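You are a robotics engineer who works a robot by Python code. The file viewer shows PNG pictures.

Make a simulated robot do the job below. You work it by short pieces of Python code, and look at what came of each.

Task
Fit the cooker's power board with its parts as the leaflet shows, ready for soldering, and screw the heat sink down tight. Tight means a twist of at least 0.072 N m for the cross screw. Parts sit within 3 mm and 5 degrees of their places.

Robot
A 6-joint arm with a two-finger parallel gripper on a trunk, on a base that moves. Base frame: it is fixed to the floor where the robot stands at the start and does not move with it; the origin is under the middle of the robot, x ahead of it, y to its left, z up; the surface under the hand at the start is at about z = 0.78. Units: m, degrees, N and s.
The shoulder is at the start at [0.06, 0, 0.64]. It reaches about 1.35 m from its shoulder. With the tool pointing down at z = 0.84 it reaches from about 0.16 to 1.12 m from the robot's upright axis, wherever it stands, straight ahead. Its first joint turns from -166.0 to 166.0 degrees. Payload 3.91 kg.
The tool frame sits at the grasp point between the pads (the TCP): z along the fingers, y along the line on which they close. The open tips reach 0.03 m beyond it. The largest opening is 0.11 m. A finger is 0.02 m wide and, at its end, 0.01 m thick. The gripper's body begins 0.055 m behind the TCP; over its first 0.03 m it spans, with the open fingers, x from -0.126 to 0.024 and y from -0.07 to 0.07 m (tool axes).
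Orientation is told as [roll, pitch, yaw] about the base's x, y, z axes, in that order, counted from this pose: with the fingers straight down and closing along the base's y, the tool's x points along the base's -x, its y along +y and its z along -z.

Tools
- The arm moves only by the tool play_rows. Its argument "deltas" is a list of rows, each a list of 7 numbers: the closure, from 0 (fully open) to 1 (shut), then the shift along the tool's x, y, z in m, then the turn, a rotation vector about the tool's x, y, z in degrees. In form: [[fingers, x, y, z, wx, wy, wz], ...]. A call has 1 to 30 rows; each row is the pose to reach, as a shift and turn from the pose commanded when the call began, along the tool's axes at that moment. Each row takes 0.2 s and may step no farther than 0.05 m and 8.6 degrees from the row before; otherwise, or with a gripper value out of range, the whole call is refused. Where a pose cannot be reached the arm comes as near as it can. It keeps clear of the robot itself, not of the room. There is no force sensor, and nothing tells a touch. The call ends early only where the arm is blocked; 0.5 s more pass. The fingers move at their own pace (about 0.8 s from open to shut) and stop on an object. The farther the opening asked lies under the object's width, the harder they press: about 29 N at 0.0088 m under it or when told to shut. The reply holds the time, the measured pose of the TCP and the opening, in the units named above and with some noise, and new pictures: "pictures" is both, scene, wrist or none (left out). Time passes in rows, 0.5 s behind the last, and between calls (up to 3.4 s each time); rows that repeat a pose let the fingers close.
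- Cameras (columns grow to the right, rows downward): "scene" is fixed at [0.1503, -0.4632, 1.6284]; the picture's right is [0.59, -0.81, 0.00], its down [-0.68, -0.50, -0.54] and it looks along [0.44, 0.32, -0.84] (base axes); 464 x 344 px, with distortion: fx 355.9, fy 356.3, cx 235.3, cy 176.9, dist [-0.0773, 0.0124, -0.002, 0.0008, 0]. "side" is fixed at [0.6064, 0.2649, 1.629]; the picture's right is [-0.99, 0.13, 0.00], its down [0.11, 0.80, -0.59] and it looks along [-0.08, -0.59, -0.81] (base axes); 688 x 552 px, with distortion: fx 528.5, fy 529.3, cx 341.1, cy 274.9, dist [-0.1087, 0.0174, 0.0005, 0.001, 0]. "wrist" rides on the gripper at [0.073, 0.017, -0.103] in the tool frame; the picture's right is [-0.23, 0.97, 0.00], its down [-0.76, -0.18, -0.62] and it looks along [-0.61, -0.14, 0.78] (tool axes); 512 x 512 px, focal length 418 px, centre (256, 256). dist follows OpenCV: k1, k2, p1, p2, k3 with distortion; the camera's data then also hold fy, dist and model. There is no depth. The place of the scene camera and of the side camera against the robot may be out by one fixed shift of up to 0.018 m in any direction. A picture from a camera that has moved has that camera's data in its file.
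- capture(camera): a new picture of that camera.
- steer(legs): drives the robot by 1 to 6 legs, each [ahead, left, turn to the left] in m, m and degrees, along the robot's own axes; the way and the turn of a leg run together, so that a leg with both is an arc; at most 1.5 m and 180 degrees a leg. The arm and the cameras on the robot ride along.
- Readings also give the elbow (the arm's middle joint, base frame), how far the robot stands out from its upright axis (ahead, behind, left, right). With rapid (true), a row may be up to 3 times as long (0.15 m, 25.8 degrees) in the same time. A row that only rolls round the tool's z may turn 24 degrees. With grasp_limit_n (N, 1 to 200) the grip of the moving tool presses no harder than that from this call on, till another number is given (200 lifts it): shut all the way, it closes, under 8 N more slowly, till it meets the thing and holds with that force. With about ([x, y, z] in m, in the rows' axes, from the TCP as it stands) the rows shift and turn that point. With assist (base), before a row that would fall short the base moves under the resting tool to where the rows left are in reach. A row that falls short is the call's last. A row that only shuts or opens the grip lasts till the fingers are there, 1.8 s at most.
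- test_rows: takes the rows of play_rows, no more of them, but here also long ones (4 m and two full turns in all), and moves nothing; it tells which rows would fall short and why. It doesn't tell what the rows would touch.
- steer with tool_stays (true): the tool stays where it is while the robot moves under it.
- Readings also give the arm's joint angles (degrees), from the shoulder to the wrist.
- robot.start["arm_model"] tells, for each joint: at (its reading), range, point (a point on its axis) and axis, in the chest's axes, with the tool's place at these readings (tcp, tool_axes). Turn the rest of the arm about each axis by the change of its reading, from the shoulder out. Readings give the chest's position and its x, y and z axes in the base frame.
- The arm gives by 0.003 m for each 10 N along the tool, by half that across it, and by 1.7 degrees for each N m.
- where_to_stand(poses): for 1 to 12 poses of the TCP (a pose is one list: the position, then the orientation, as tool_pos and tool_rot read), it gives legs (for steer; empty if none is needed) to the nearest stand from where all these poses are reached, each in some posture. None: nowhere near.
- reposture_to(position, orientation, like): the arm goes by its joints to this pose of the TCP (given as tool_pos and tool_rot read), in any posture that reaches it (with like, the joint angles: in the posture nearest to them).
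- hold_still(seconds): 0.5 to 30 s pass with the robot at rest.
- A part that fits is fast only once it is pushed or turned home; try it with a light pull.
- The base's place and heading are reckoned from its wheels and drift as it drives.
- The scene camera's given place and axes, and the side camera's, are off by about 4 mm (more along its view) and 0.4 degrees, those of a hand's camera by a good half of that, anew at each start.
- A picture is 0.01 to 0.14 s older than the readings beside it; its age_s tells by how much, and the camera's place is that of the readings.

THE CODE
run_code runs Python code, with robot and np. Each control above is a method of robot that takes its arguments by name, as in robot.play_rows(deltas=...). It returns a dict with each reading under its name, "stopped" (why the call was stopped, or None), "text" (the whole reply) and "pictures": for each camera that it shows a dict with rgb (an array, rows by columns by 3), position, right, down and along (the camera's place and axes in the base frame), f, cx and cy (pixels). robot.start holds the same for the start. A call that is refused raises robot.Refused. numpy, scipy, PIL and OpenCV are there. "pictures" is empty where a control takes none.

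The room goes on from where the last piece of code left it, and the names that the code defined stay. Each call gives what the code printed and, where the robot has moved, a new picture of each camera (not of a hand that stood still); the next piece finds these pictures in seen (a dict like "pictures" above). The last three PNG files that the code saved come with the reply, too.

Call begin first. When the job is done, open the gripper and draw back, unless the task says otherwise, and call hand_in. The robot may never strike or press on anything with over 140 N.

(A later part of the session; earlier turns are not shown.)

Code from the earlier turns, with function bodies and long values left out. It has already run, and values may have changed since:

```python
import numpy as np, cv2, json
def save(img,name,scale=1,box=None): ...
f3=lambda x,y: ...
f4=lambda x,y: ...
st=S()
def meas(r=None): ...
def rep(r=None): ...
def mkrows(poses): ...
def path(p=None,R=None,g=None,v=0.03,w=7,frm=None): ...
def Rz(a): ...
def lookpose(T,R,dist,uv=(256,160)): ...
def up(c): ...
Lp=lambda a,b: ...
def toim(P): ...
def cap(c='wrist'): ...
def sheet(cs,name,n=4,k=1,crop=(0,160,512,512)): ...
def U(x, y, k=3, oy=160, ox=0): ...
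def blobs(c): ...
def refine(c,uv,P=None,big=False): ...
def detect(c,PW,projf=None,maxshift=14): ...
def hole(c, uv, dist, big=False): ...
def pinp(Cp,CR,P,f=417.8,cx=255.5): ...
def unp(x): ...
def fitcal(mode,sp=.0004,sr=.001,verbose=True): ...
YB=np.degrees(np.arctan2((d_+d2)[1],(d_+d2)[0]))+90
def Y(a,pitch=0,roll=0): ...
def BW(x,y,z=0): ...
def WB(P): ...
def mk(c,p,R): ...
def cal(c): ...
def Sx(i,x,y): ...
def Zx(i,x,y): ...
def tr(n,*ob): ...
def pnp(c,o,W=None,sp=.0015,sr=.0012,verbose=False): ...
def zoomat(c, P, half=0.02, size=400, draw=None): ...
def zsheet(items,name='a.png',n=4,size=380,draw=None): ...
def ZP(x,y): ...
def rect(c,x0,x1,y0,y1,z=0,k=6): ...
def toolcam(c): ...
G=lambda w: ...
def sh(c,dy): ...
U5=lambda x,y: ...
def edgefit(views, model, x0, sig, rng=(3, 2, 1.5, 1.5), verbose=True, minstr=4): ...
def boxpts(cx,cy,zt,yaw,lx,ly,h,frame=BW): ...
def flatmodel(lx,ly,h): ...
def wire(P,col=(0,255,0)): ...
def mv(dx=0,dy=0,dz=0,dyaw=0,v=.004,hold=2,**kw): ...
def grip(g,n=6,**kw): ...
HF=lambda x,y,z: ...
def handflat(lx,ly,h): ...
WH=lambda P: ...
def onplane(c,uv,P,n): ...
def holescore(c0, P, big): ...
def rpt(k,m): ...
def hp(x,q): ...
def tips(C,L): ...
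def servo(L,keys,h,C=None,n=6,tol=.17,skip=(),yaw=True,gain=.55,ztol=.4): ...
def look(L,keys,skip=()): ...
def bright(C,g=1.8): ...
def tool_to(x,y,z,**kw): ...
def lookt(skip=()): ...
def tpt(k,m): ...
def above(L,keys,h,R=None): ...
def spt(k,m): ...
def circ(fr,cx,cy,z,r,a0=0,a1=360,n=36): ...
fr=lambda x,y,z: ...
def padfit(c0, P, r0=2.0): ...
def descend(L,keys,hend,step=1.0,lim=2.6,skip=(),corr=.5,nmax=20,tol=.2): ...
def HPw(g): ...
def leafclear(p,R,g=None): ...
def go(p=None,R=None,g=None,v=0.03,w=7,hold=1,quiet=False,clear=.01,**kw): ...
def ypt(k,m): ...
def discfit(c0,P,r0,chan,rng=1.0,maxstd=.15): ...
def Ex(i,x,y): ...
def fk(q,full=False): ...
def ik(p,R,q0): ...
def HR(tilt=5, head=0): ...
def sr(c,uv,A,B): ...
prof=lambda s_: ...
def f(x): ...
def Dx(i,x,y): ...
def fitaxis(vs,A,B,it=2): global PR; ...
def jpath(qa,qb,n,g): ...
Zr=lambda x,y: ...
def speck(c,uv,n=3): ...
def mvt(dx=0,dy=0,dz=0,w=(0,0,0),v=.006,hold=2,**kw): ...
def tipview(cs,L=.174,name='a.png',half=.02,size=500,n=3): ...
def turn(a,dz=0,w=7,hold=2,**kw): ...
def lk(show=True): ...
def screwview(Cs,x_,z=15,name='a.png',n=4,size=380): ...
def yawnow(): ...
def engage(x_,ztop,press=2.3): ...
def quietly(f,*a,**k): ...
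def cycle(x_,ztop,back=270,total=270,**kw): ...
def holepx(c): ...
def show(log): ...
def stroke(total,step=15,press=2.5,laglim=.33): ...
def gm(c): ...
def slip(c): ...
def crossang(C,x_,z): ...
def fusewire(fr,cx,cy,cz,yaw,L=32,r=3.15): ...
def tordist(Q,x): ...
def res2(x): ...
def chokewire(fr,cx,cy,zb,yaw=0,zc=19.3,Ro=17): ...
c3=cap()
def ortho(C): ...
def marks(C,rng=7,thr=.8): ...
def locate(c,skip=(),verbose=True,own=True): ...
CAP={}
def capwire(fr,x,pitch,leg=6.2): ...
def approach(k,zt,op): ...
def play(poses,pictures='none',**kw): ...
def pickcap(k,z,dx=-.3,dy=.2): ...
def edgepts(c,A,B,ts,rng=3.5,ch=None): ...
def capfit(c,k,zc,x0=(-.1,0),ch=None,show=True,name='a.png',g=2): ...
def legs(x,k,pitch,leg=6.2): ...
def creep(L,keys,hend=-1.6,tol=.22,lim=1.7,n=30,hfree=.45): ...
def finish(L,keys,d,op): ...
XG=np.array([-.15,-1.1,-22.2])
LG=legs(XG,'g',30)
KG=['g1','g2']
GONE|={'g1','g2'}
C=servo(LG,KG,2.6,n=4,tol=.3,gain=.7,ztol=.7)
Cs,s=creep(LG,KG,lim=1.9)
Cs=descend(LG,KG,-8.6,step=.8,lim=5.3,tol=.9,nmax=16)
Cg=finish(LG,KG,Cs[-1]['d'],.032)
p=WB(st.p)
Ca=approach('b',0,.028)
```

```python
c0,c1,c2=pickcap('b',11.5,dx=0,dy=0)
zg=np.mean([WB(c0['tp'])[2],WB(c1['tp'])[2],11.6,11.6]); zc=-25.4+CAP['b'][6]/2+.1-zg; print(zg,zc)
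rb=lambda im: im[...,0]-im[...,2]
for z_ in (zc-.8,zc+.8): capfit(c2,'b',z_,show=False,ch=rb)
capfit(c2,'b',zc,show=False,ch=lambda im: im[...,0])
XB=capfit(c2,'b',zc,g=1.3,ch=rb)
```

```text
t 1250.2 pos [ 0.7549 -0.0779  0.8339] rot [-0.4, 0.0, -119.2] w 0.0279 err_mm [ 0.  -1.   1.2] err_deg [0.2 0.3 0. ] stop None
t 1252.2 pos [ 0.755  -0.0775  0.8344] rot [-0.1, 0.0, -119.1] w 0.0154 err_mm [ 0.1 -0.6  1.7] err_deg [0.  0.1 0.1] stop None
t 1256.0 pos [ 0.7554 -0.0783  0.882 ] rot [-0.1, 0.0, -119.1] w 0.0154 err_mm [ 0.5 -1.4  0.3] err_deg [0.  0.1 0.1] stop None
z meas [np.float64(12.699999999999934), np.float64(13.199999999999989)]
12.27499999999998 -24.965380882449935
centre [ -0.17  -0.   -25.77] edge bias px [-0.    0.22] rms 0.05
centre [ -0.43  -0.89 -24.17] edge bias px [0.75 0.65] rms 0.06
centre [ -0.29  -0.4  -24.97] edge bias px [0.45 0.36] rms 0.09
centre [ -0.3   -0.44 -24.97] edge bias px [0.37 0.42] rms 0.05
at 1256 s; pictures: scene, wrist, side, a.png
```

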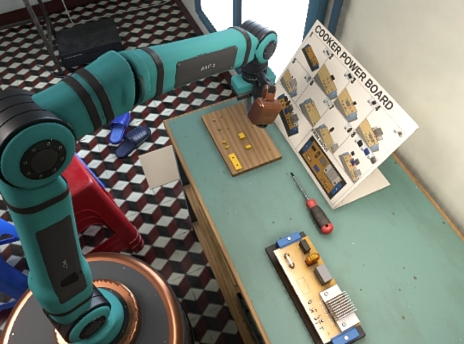

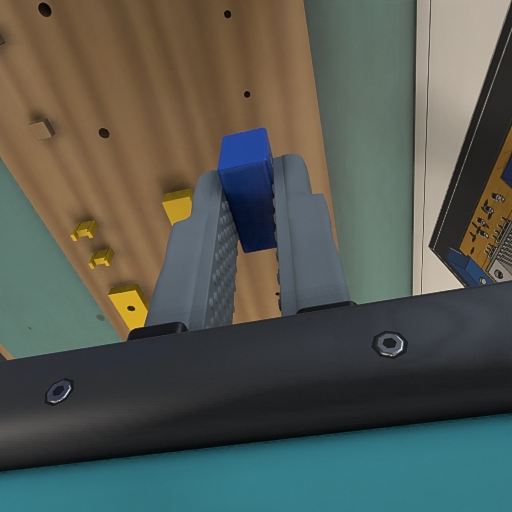

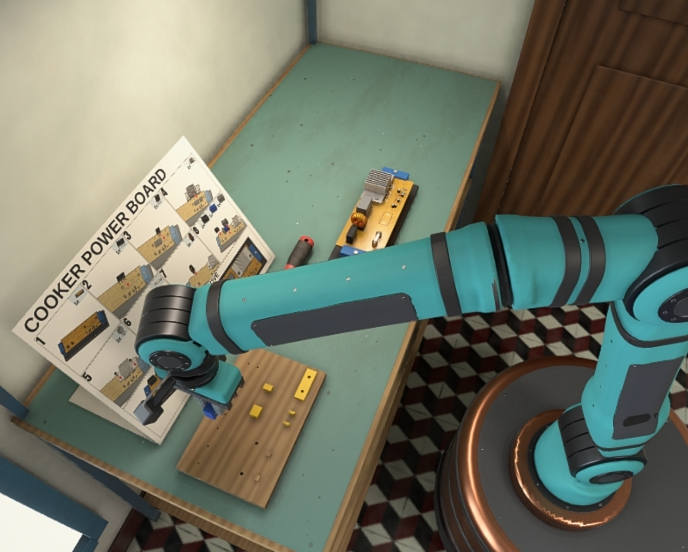

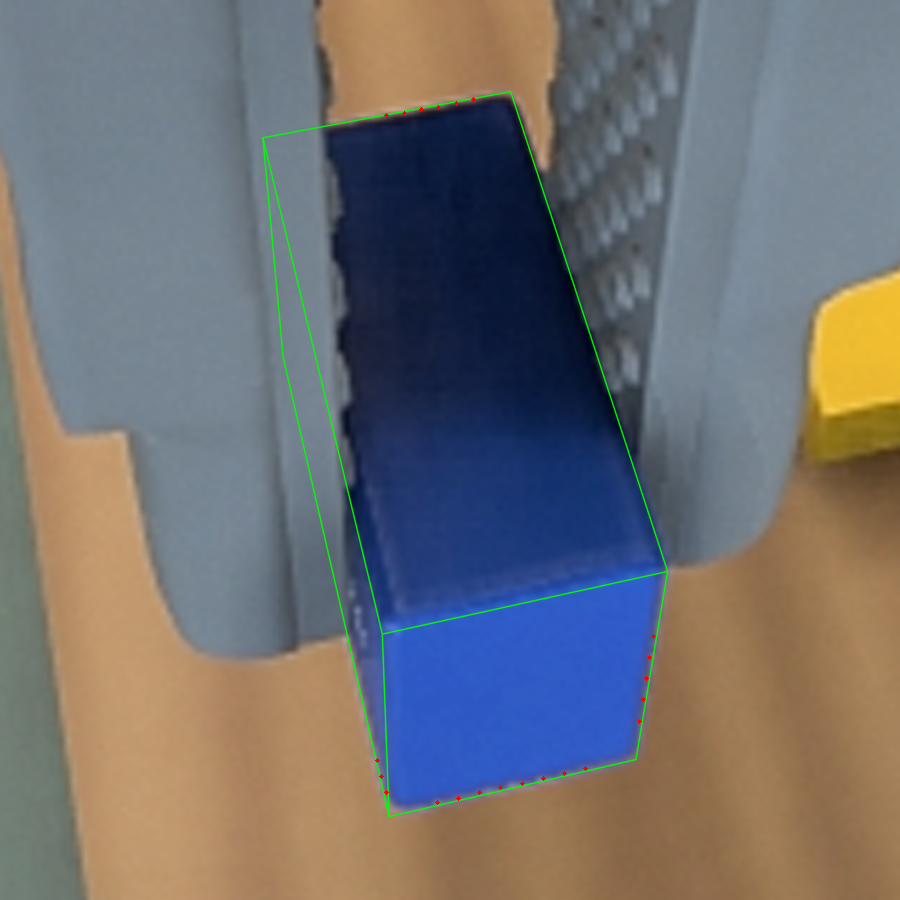

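```python
XB=np.array([-.15,-.33,-25.2]); LB=legs(XB,'b',26); KB=['b1','b2']
go(BW(-530,45,120),v=.02,quiet=True)
go(BW(-49,-15,120),v=.03,quiet=True)
go(above(LB,KB,45),v=.012,quiet=True)
C=look(LB,KB)
go(above(LB,KB,16),v=.008,quiet=True)
GONE|={'b1','b2'}
go(above(LB,KB,4),v=.005,hold=2,quiet=True)
C=servo(LB,KB,2.6,n=4,tol=.3,gain=.7,ztol=.7)
Cs,s=creep(LB,KB,lim=1.9); print(s)
zsheet([(bright(C_,1.3),BW(-62.5,-15,0),.016) for C_ in (C,Cs[-1])],name='a.png',n=2,size=700,draw=[(circ(BW,-62.5,-15,0,.8),(0,255,0))])
```

```text
tips at [-0.82  0.67 45.19] | n 17 rms 0.08 act-cmd [-0.81  0.78  0.19] w 0.0154
  tip error [-0.33 -0.4   0.73] yaw 0.12 | n 16 rms 0.09 act-cmd [-0.31 -0.37 -0.67]
  tip error [-0.35 -0.42  0.79] yaw 0.11 | n 15 rms 0.10 act-cmd [-0.56 -0.67 -0.11]
  tip error [0.95 0.33 0.35] yaw 0.11 | n 14 rms 0.06 act-cmd [ 0.49 -0.21  0.01]
  tip error [ 0.42 -0.36 -0.13] yaw 0.1 | n 15 rms 0.10 act-cmd [ 0.62 -0.66 -0.22]
  tip error [-0.7   0.31  0.45] yaw 0.12 | n 16 rms 0.10 act-cmd [-0.19 -0.24  0.26]
  tips at [-0.7   0.31  3.03] | n 16 rms 0.09 act-cmd [-0.2  -0.23  0.25] w 0.0154
  tips at [0.22 0.13 2.52] | n 14 rms 0.06 act-cmd [ 0.31 -0.24  0.53] w 0.0154
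  tips at [0.96 0.05 1.23] | n 15 rms 0.07 act-cmd [ 1.22 -0.23  0.05] w 0.0154
  tips at [-0.33  0.04  0.87] | n 16 rms 0.07 act-cmd [ 0.43 -0.24 -0.32] w 0.0154
  tips at [-0.36  0.03  0.9 ] | n 17 rms 0.13 act-cmd [ 0.22 -0.26 -0.29] w 0.0154
  tips at [-0.37  0.04  0.9 ] | n 17 rms 0.12 act-cmd [-0.01 -0.25 -0.28] w 0.0154
  tips at [-0.34  0.03  0.84] | n 16 rms 0.08 act-cmd [-0.21 -0.25 -0.34] w 0.0154
  tips at [-0.37  0.03  0.9 ] | n 17 rms 0.11 act-cmd [-0.43 -0.26 -0.28] w 0.0154
  tips at [-0.37  0.03  0.9 ] | n 17 rms 0.12 act-cmd [-0.66 -0.26 -0.29] w 0.0154
  tips at [0.41 0.01 1.43] | n 15 rms 0.12 act-cmd [-0.04 -0.28  0.25] w 0.0154
  tips at [0.4  0.04 1.07] | n 15 rms 0.06 act-cmd [ 0.15 -0.19 -0.12] w 0.0154
  tips at [0.4  0.05 1.04] | n 15 rms 0.05 act-cmd [ 0.37 -0.18 -0.14] w 0.0154
  tips at [0.39 0.06 1.05] | n 15 rms 0.05 act-cmd [ 0.61 -0.18 -0.13] w 0.0154
  tips at [0.39 0.06 1.04] | n 15 rms 0.06 act-cmd [ 0.84 -0.18 -0.14] w 0.0154
  tips at [-0.48  0.11  0.78] | n 18 rms 0.14 act-cmd [ 0.15 -0.12 -0.4 ] w 0.0154
  tips at [-0.48  0.12  0.78] | n 18 rms 0.14 act-cmd [-0.14 -0.11 -0.4 ] w 0.0154
  tips at [0.13 0.07 0.52] | n 16 rms 0.10 act-cmd [ 0.25 -0.22 -0.66] w 0.0154
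  tips at [0.11 0.08 0.61] | n 16 rms 0.09 act-cmd [ 0.19 -0.22  0.03] w 0.0154
  tips at [ 0.07  0.08 -0.31] | n 16 rms 0.11 act-cmd [ 0.13 -0.21 -0.3 ] w 0.0154
  tips at [ 0.07  0.08 -0.38] | n 16 rms 0.11 act-cmd [ 0.14 -0.21  0.24] w 0.0154
  tips at [ 0.03  0.07 -0.86] | n 17 rms 0.07 act-cmd [ 0.1  -0.21  0.36] w 0.0154
  tips at [ 0.01  0.07 -0.86] | n 17 rms 0.07 act-cmd [ 0.08 -0.22  0.96] w 0.0154
  tips at [-0.1   0.04 -1.13] | n 16 rms 0.06 act-cmd [-0.09 -0.35  1.28] w 0.0154
  tips at [-0.17  0.06 -1.86] | n 15 rms 0.07 act-cmd [-0.12 -0.22  1.16] w 0.0154
in
at 1284 s; pictures: scene, wrist, side, a.png
```

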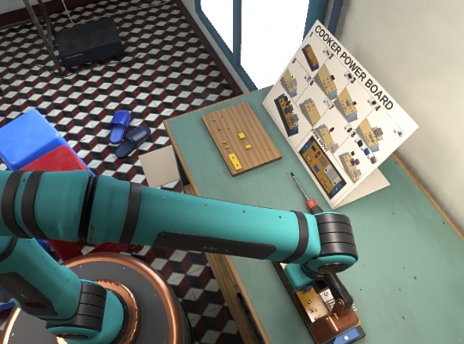

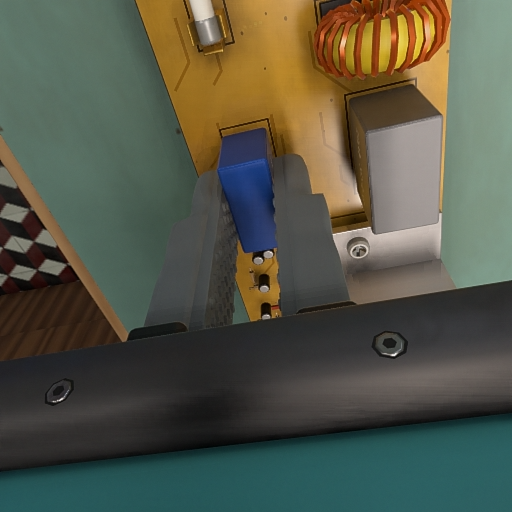

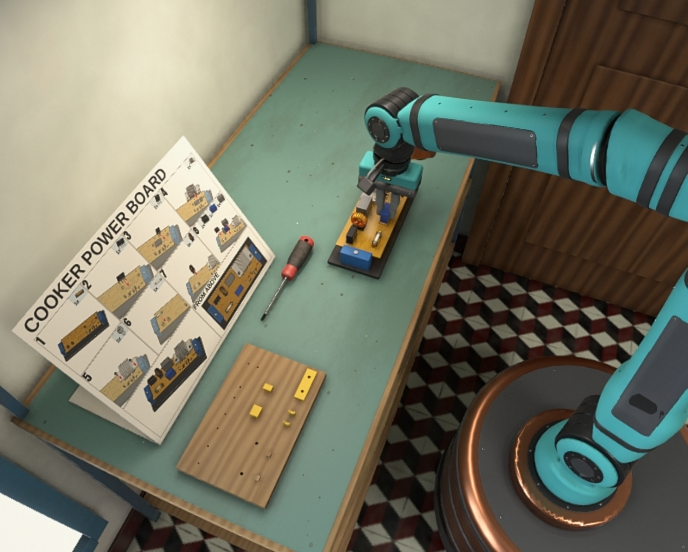

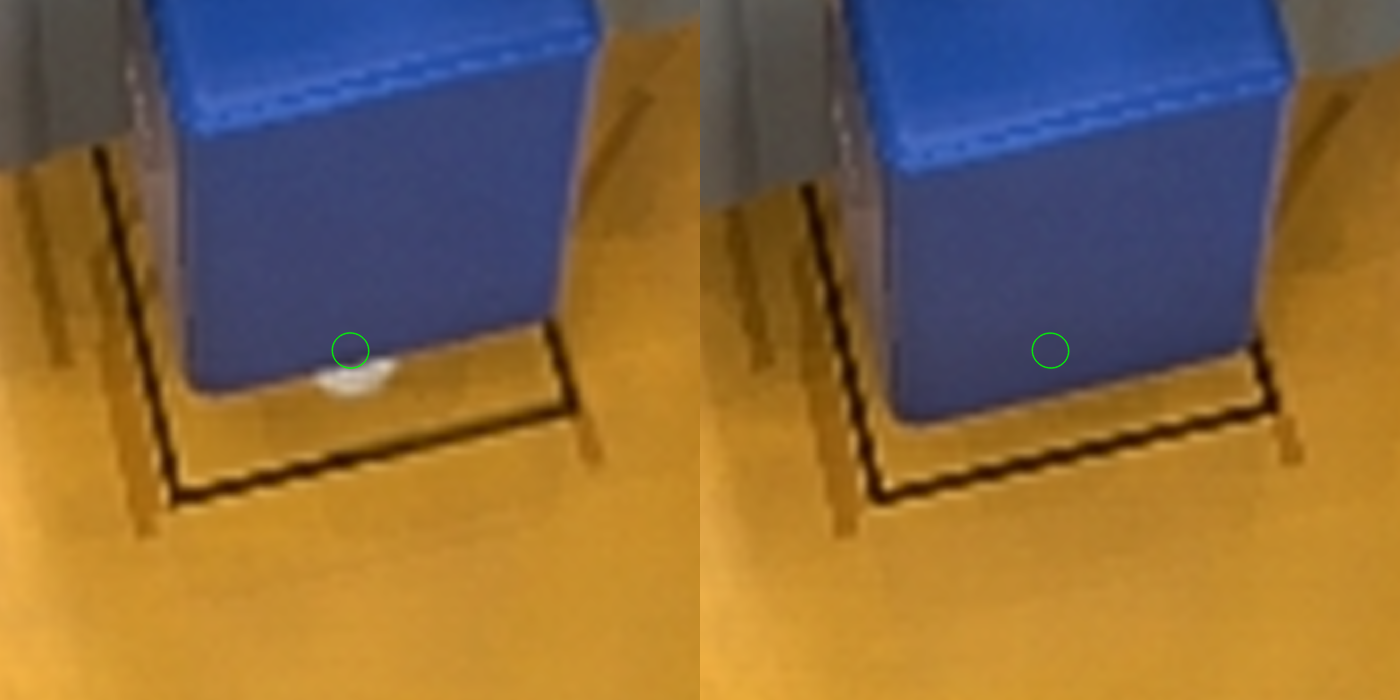

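```python
Cs=descend(LB,KB,-3.2,step=.8,lim=3.3,tol=.9,nmax=8)
if (tips(Cs[-1],LB).mean(0))[2]<-2.4: Cs=descend(LB,KB,-8.6,step=.8,lim=5.3,tol=.9,nmax=16)
zsheet([(bright(Cs[-1],1.5),BW(-62.5,-15,0),.016),(bright(toolcam(Cs[-1]['raw']),1.5),HF(*XB),.03)],name='a.png',n=2,size=700,draw=capwire(HF,[XB[0],XB[1],XB[2]+CAP['b'][6]/2,0,CAP['b'][5],CAP['b'][4],CAP['b'][6]],26))
```

```text
tips at [ 0.05  0.04 -2.49] | n 14 rms 0.12 act-cmd [ 0.24 -0.24  1.33] w 0.0154
  tips at [ 0.14  0.06 -3.27] | n 15 rms 0.12 act-cmd [ 0.23 -0.23  1.35] w 0.0154
  tips at [ 0.13  0.07 -3.32] | n 14 rms 0.12 act-cmd [ 0.22 -0.23  2.09] w 0.0154
  tips at [ 0.14  0.07 -4.79] | n 15 rms 0.08 act-cmd [ 0.2  -0.21  1.42] w 0.0154
  tips at [ 0.13  0.06 -5.26] | n 14 rms 0.07 act-cmd [ 0.19 -0.23  1.75] w 0.0154
  tips at [-0.11  0.09 -6.02] | n 13 rms 0.08 act-cmd [-0.18 -0.14  1.8 ] w 0.0154
  tips at [-0.13  0.07 -6.28] | n 15 rms 0.09 act-cmd [-0.13 -0.21  2.34] w 0.0154
  tips at [-0.13  0.07 -6.54] | n 14 rms 0.07 act-cmd [-0.1  -0.21  2.88] w 0.0154
  tips at [-0.13  0.07 -6.54] | n 15 rms 0.08 act-cmd [-0.1  -0.21  3.68] w 0.0154
  tips at [-0.14  0.08 -6.53] | n 15 rms 0.08 act-cmd [-0.1  -0.25  4.49] w 0.0154
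  tips at [-0.13  0.08 -6.54] | n 12 rms 0.08 act-cmd [-0.1  -0.25  5.28] w 0.0154
  tips at [-0.13  0.09 -6.57] | n 12 rms 0.10 act-cmd [-0.11 -0.25  6.05] w 0.0154
at 1293 s; pictures: scene, wrist, side, a.png
```

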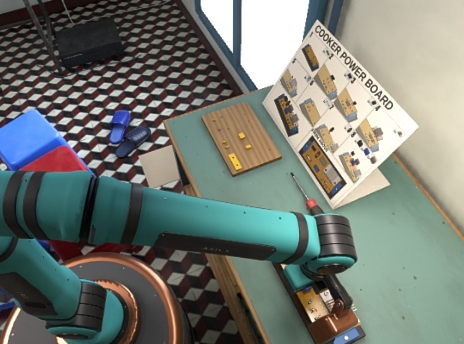

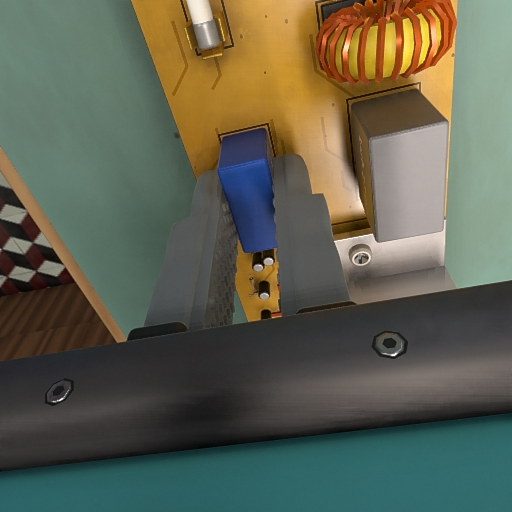

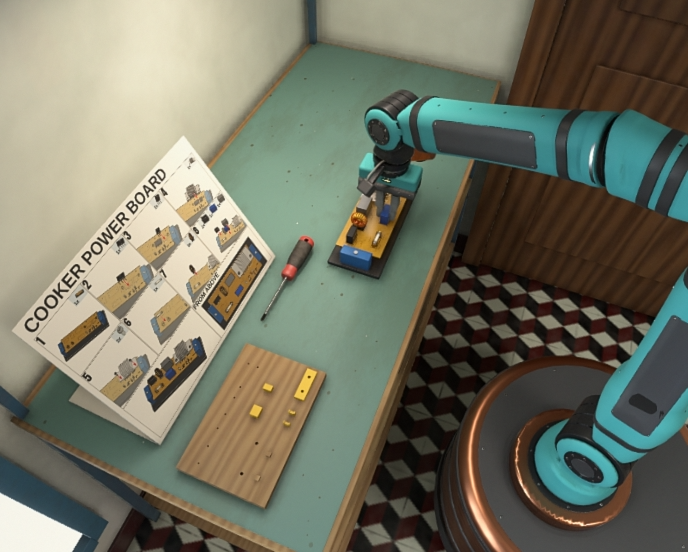

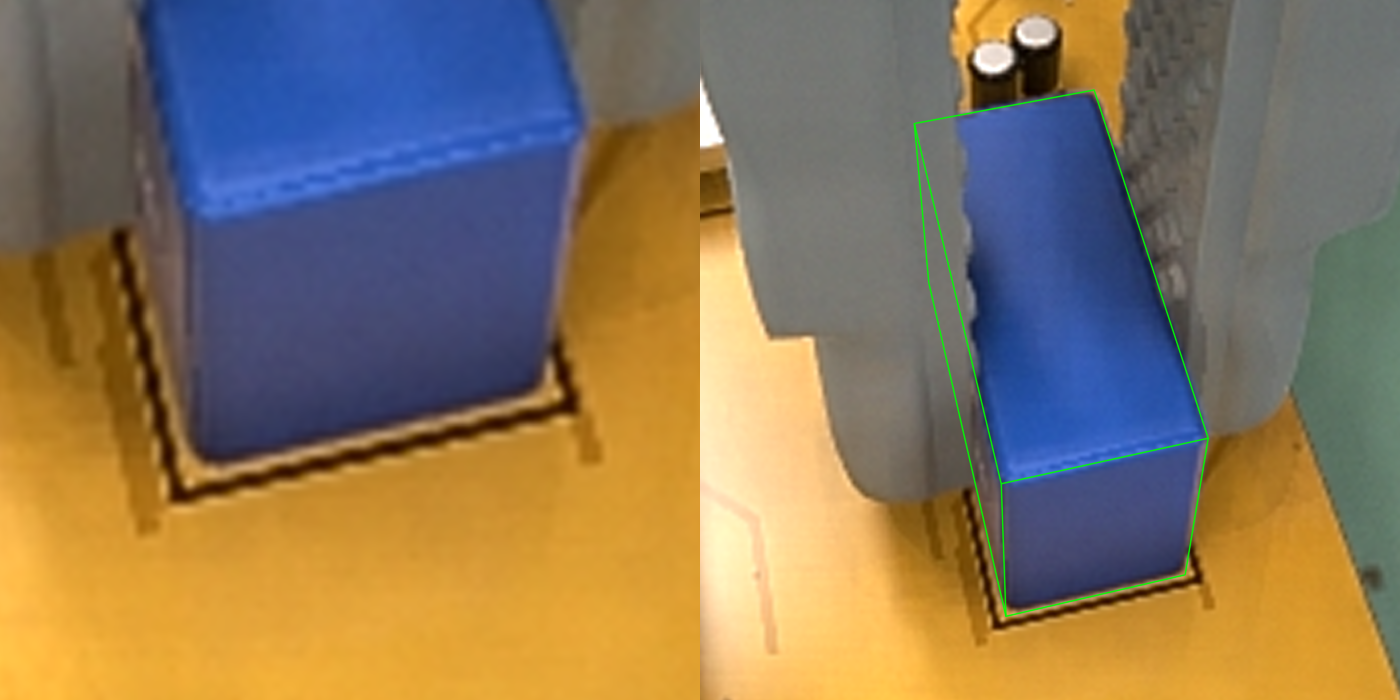

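```python
Cb=finish(LB,KB,Cs[-1]['d'],.025)
go(BW(-49,-15,115),g=G(.11),v=.015,quiet=True)
FV=[]
for (x_,y_,z_,a) in ((-95,10,90,-90),(-95,15,90,-45),(-95,25,90,0),(20,25,90,0),(-35,30,175,0)):
    go(BW(x_,y_,z_),Y(YB+a),v=.02,w=6,hold=3,quiet=True); c=cap(); C=locate(c,verbose=False) or cal(c); C['raw']=c; FV.append(C)
save(np.vstack([np.hstack([up(C) for C in FV[:3]]),np.hstack([up(FV[3]),up(FV[4]),up(FV[4])*0])]),'a.png')
zsheet([(FV[4],BW(-35,10,10),.13)],name='b.png',n=1,size=1000)
```

```text
tips at [-0.13  0.07 -6.55] | n 15 rms 0.07 act-cmd [-0.01 -0.04  0.22] w 0.0154
  tips at [-0.13  0.07 -6.54] | n 14 rms 0.07 act-cmd [-0.01 -0.04 -0.87] w 0.0154
  tips at [-0.13  0.07 -6.53] | n 15 rms 0.08 act-cmd [-0.01 -0.04  0.64] w 0.0154
t 1296.5 pos [ 0.4175 -0.4555  0.8585] rot [-0.2, -0.1, -119.0] w 0.0253 err_mm [1.2 1.  0.3] err_deg [0.  0.2 0.2] stop None
  tool [-49.59 -14.39  79.1 ] | n 17 rms 0.09 act-cmd [-0.26  0.61  0.06] w 0.0253
at 1310 s; pictures: scene, wrist, side, a.png, b.png
```

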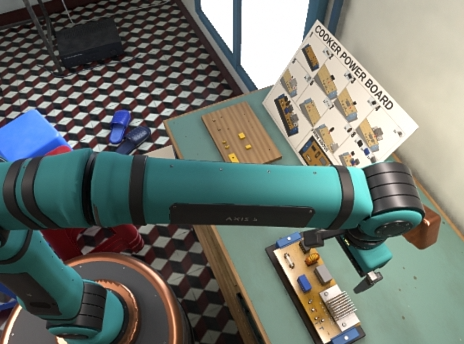

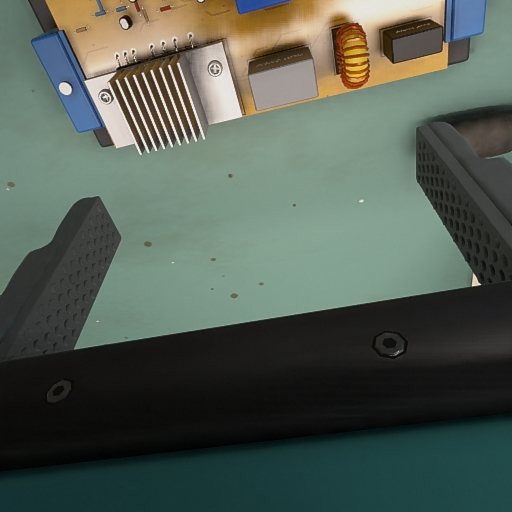

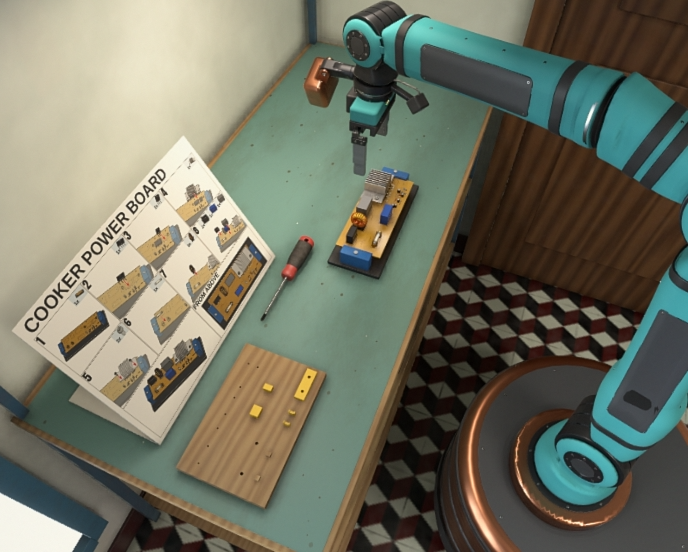

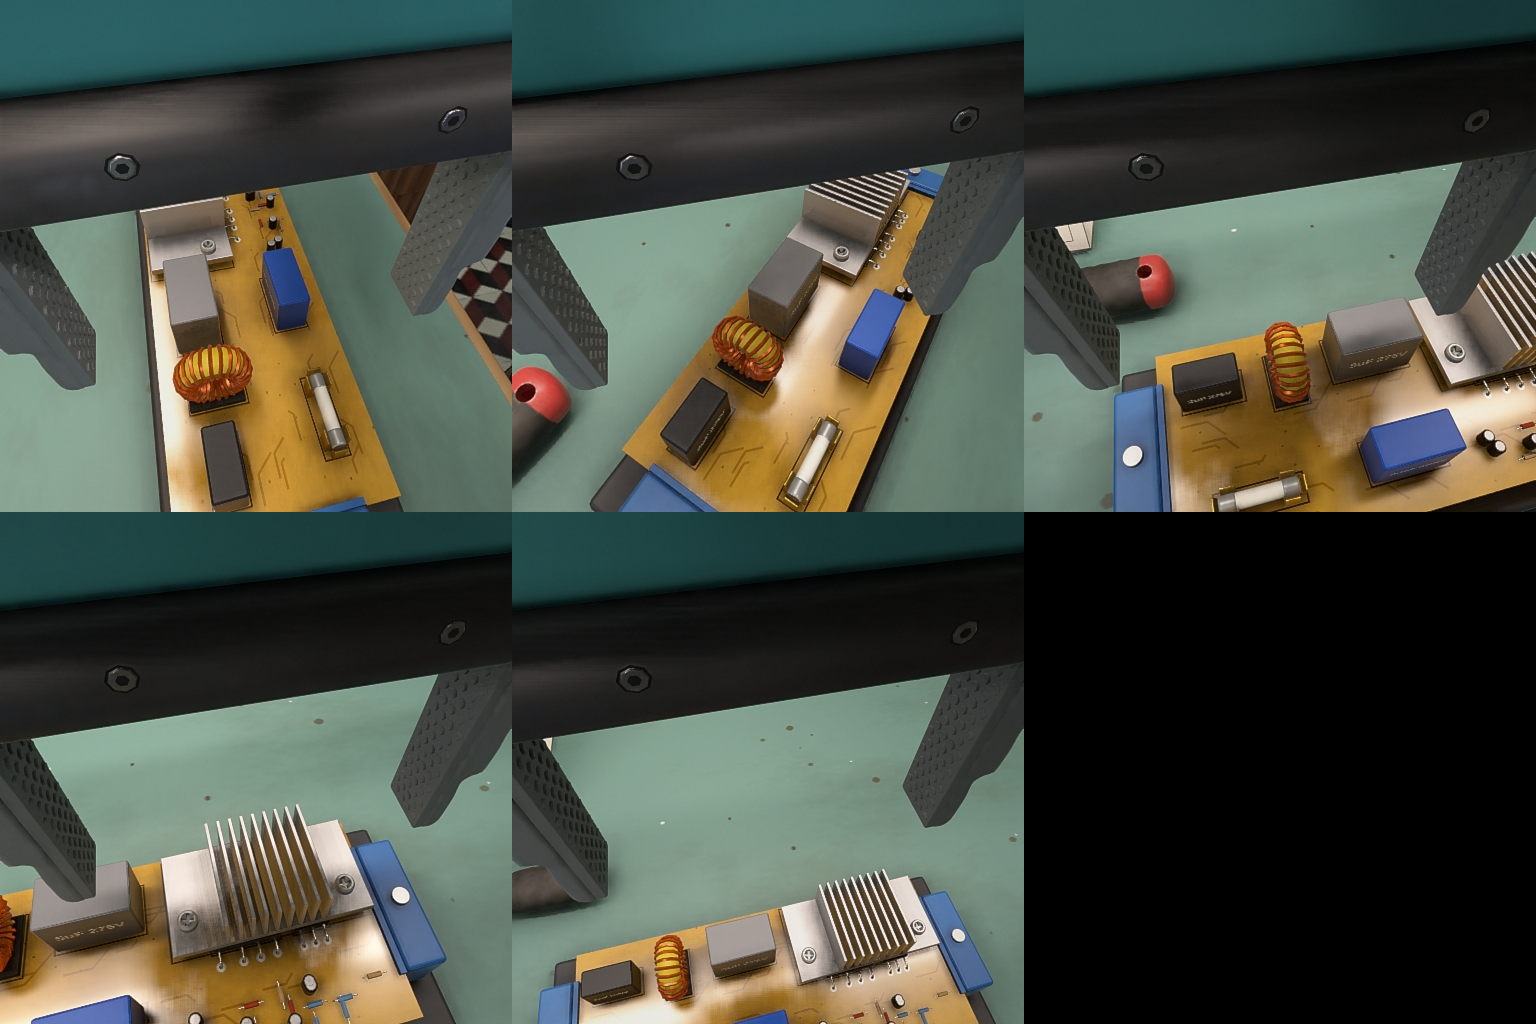

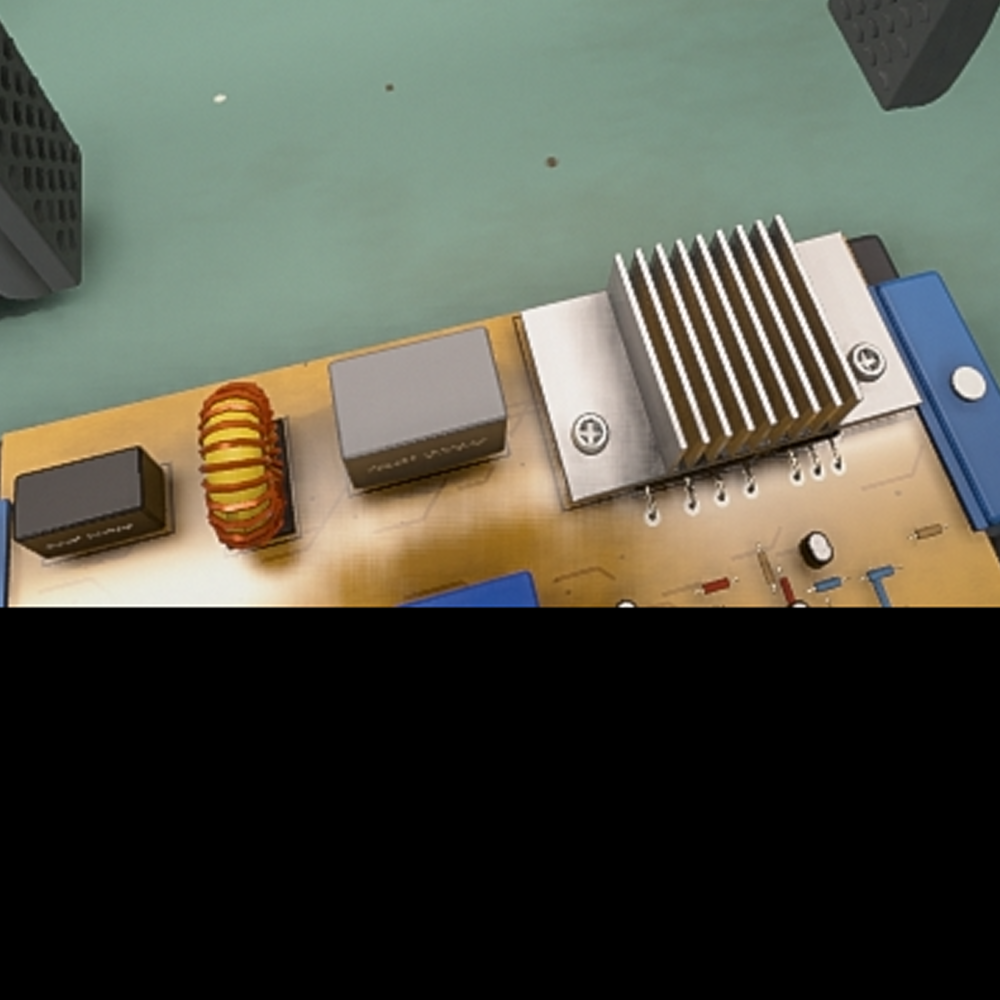

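```python
go(BW(-35,-30,190),v=.02,hold=3,quiet=True); cT=cal(cap())
go(BW(-60,-130,260),v=.025,hold=3)
s1=robot.capture(camera='side')['pictures']['side']['rgb']; s2=robot.capture(camera='scene')['pictures']['scene']['rgb']
P0=robot.start['pictures']
save(np.hstack([P0['side']['rgb'],s1]),'a.png')
save(np.hstack([P0['scene']['rgb'],s2]),'b.png',scale=1.5)
top=rect(cT,-175,100,-45,65,5,k=4)
lf=cv2.resize(up(c3)[130:270,:],None,fx=2.15,fy=2.15,interpolation=cv2.INTER_CUBIC)[:,:top.shape[1]]
save(np.vstack([top[:,:lf.shape[1]],lf]),'c.png')
```

```text
t 1312.7 pos [ 0.3214 -0.3916  1.0814] rot [-0.2, 0.3, -29.3] w 0.1099 err_mm [ 0.3 -0.6  0.2] err_deg [-0.   0.4 -0.1] stop None
at 1313 s; pictures: scene, wrist, side, a.png, b.png, c.png
```

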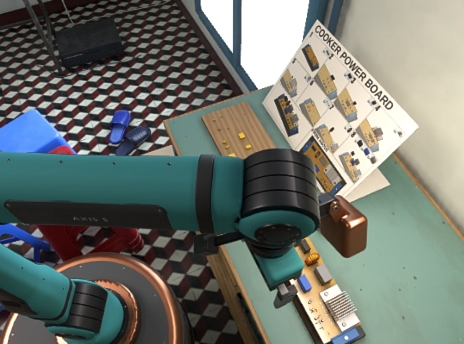

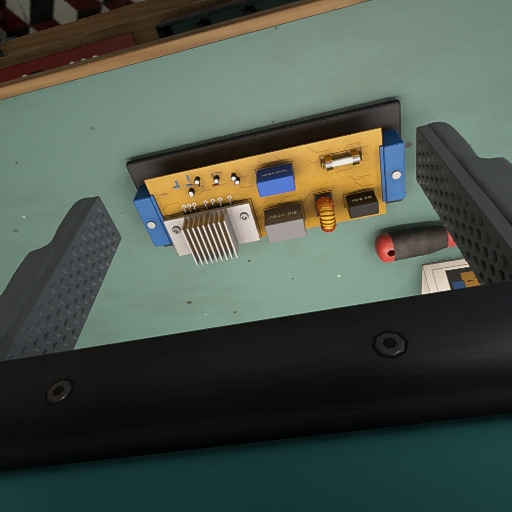

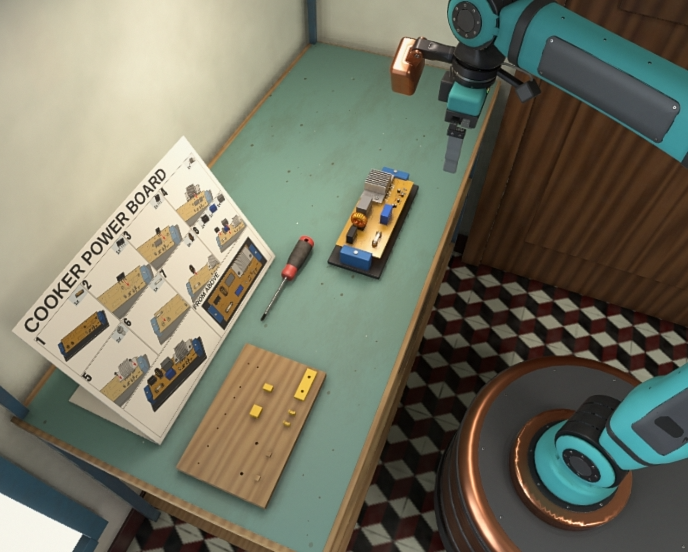

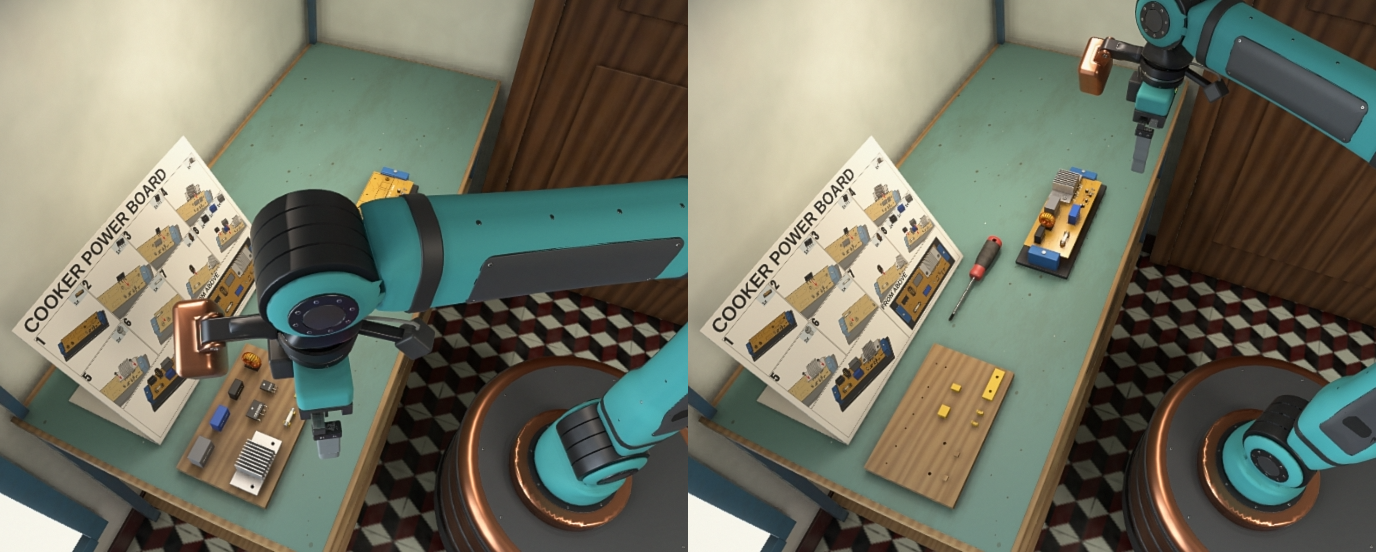

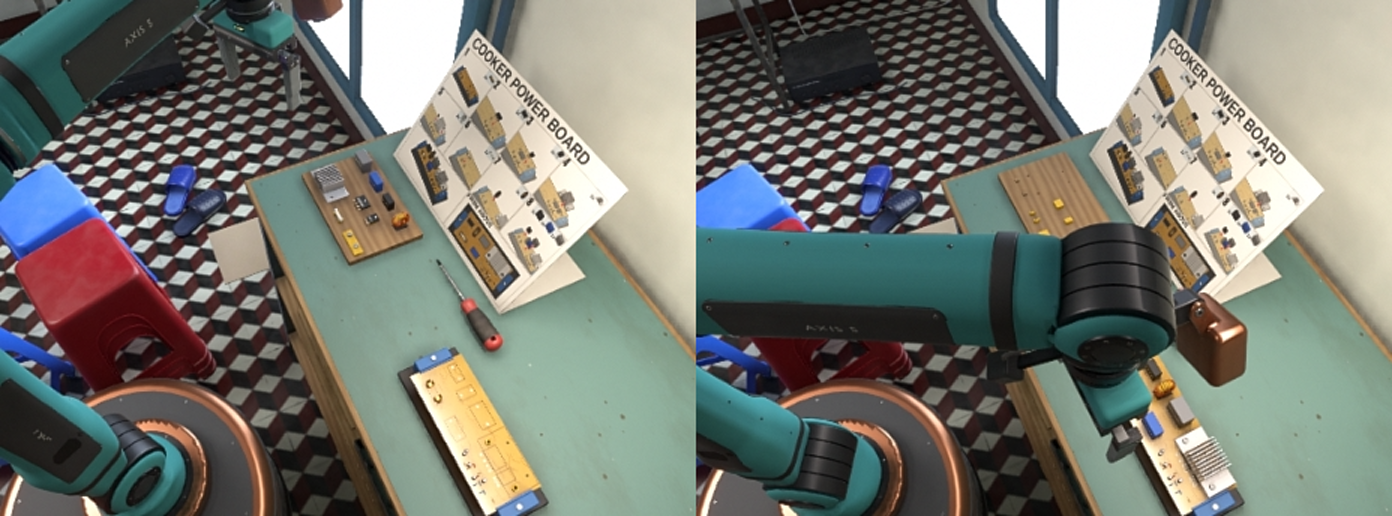

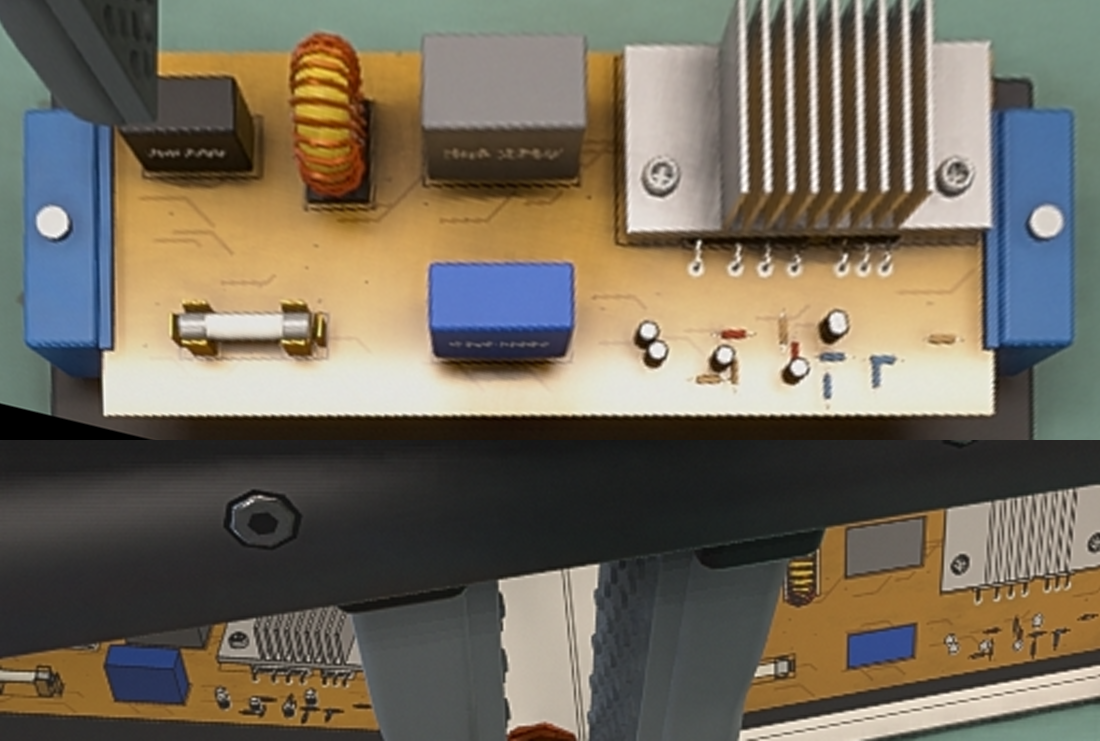

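Request:
hand_in()

```text
Handed in.
```

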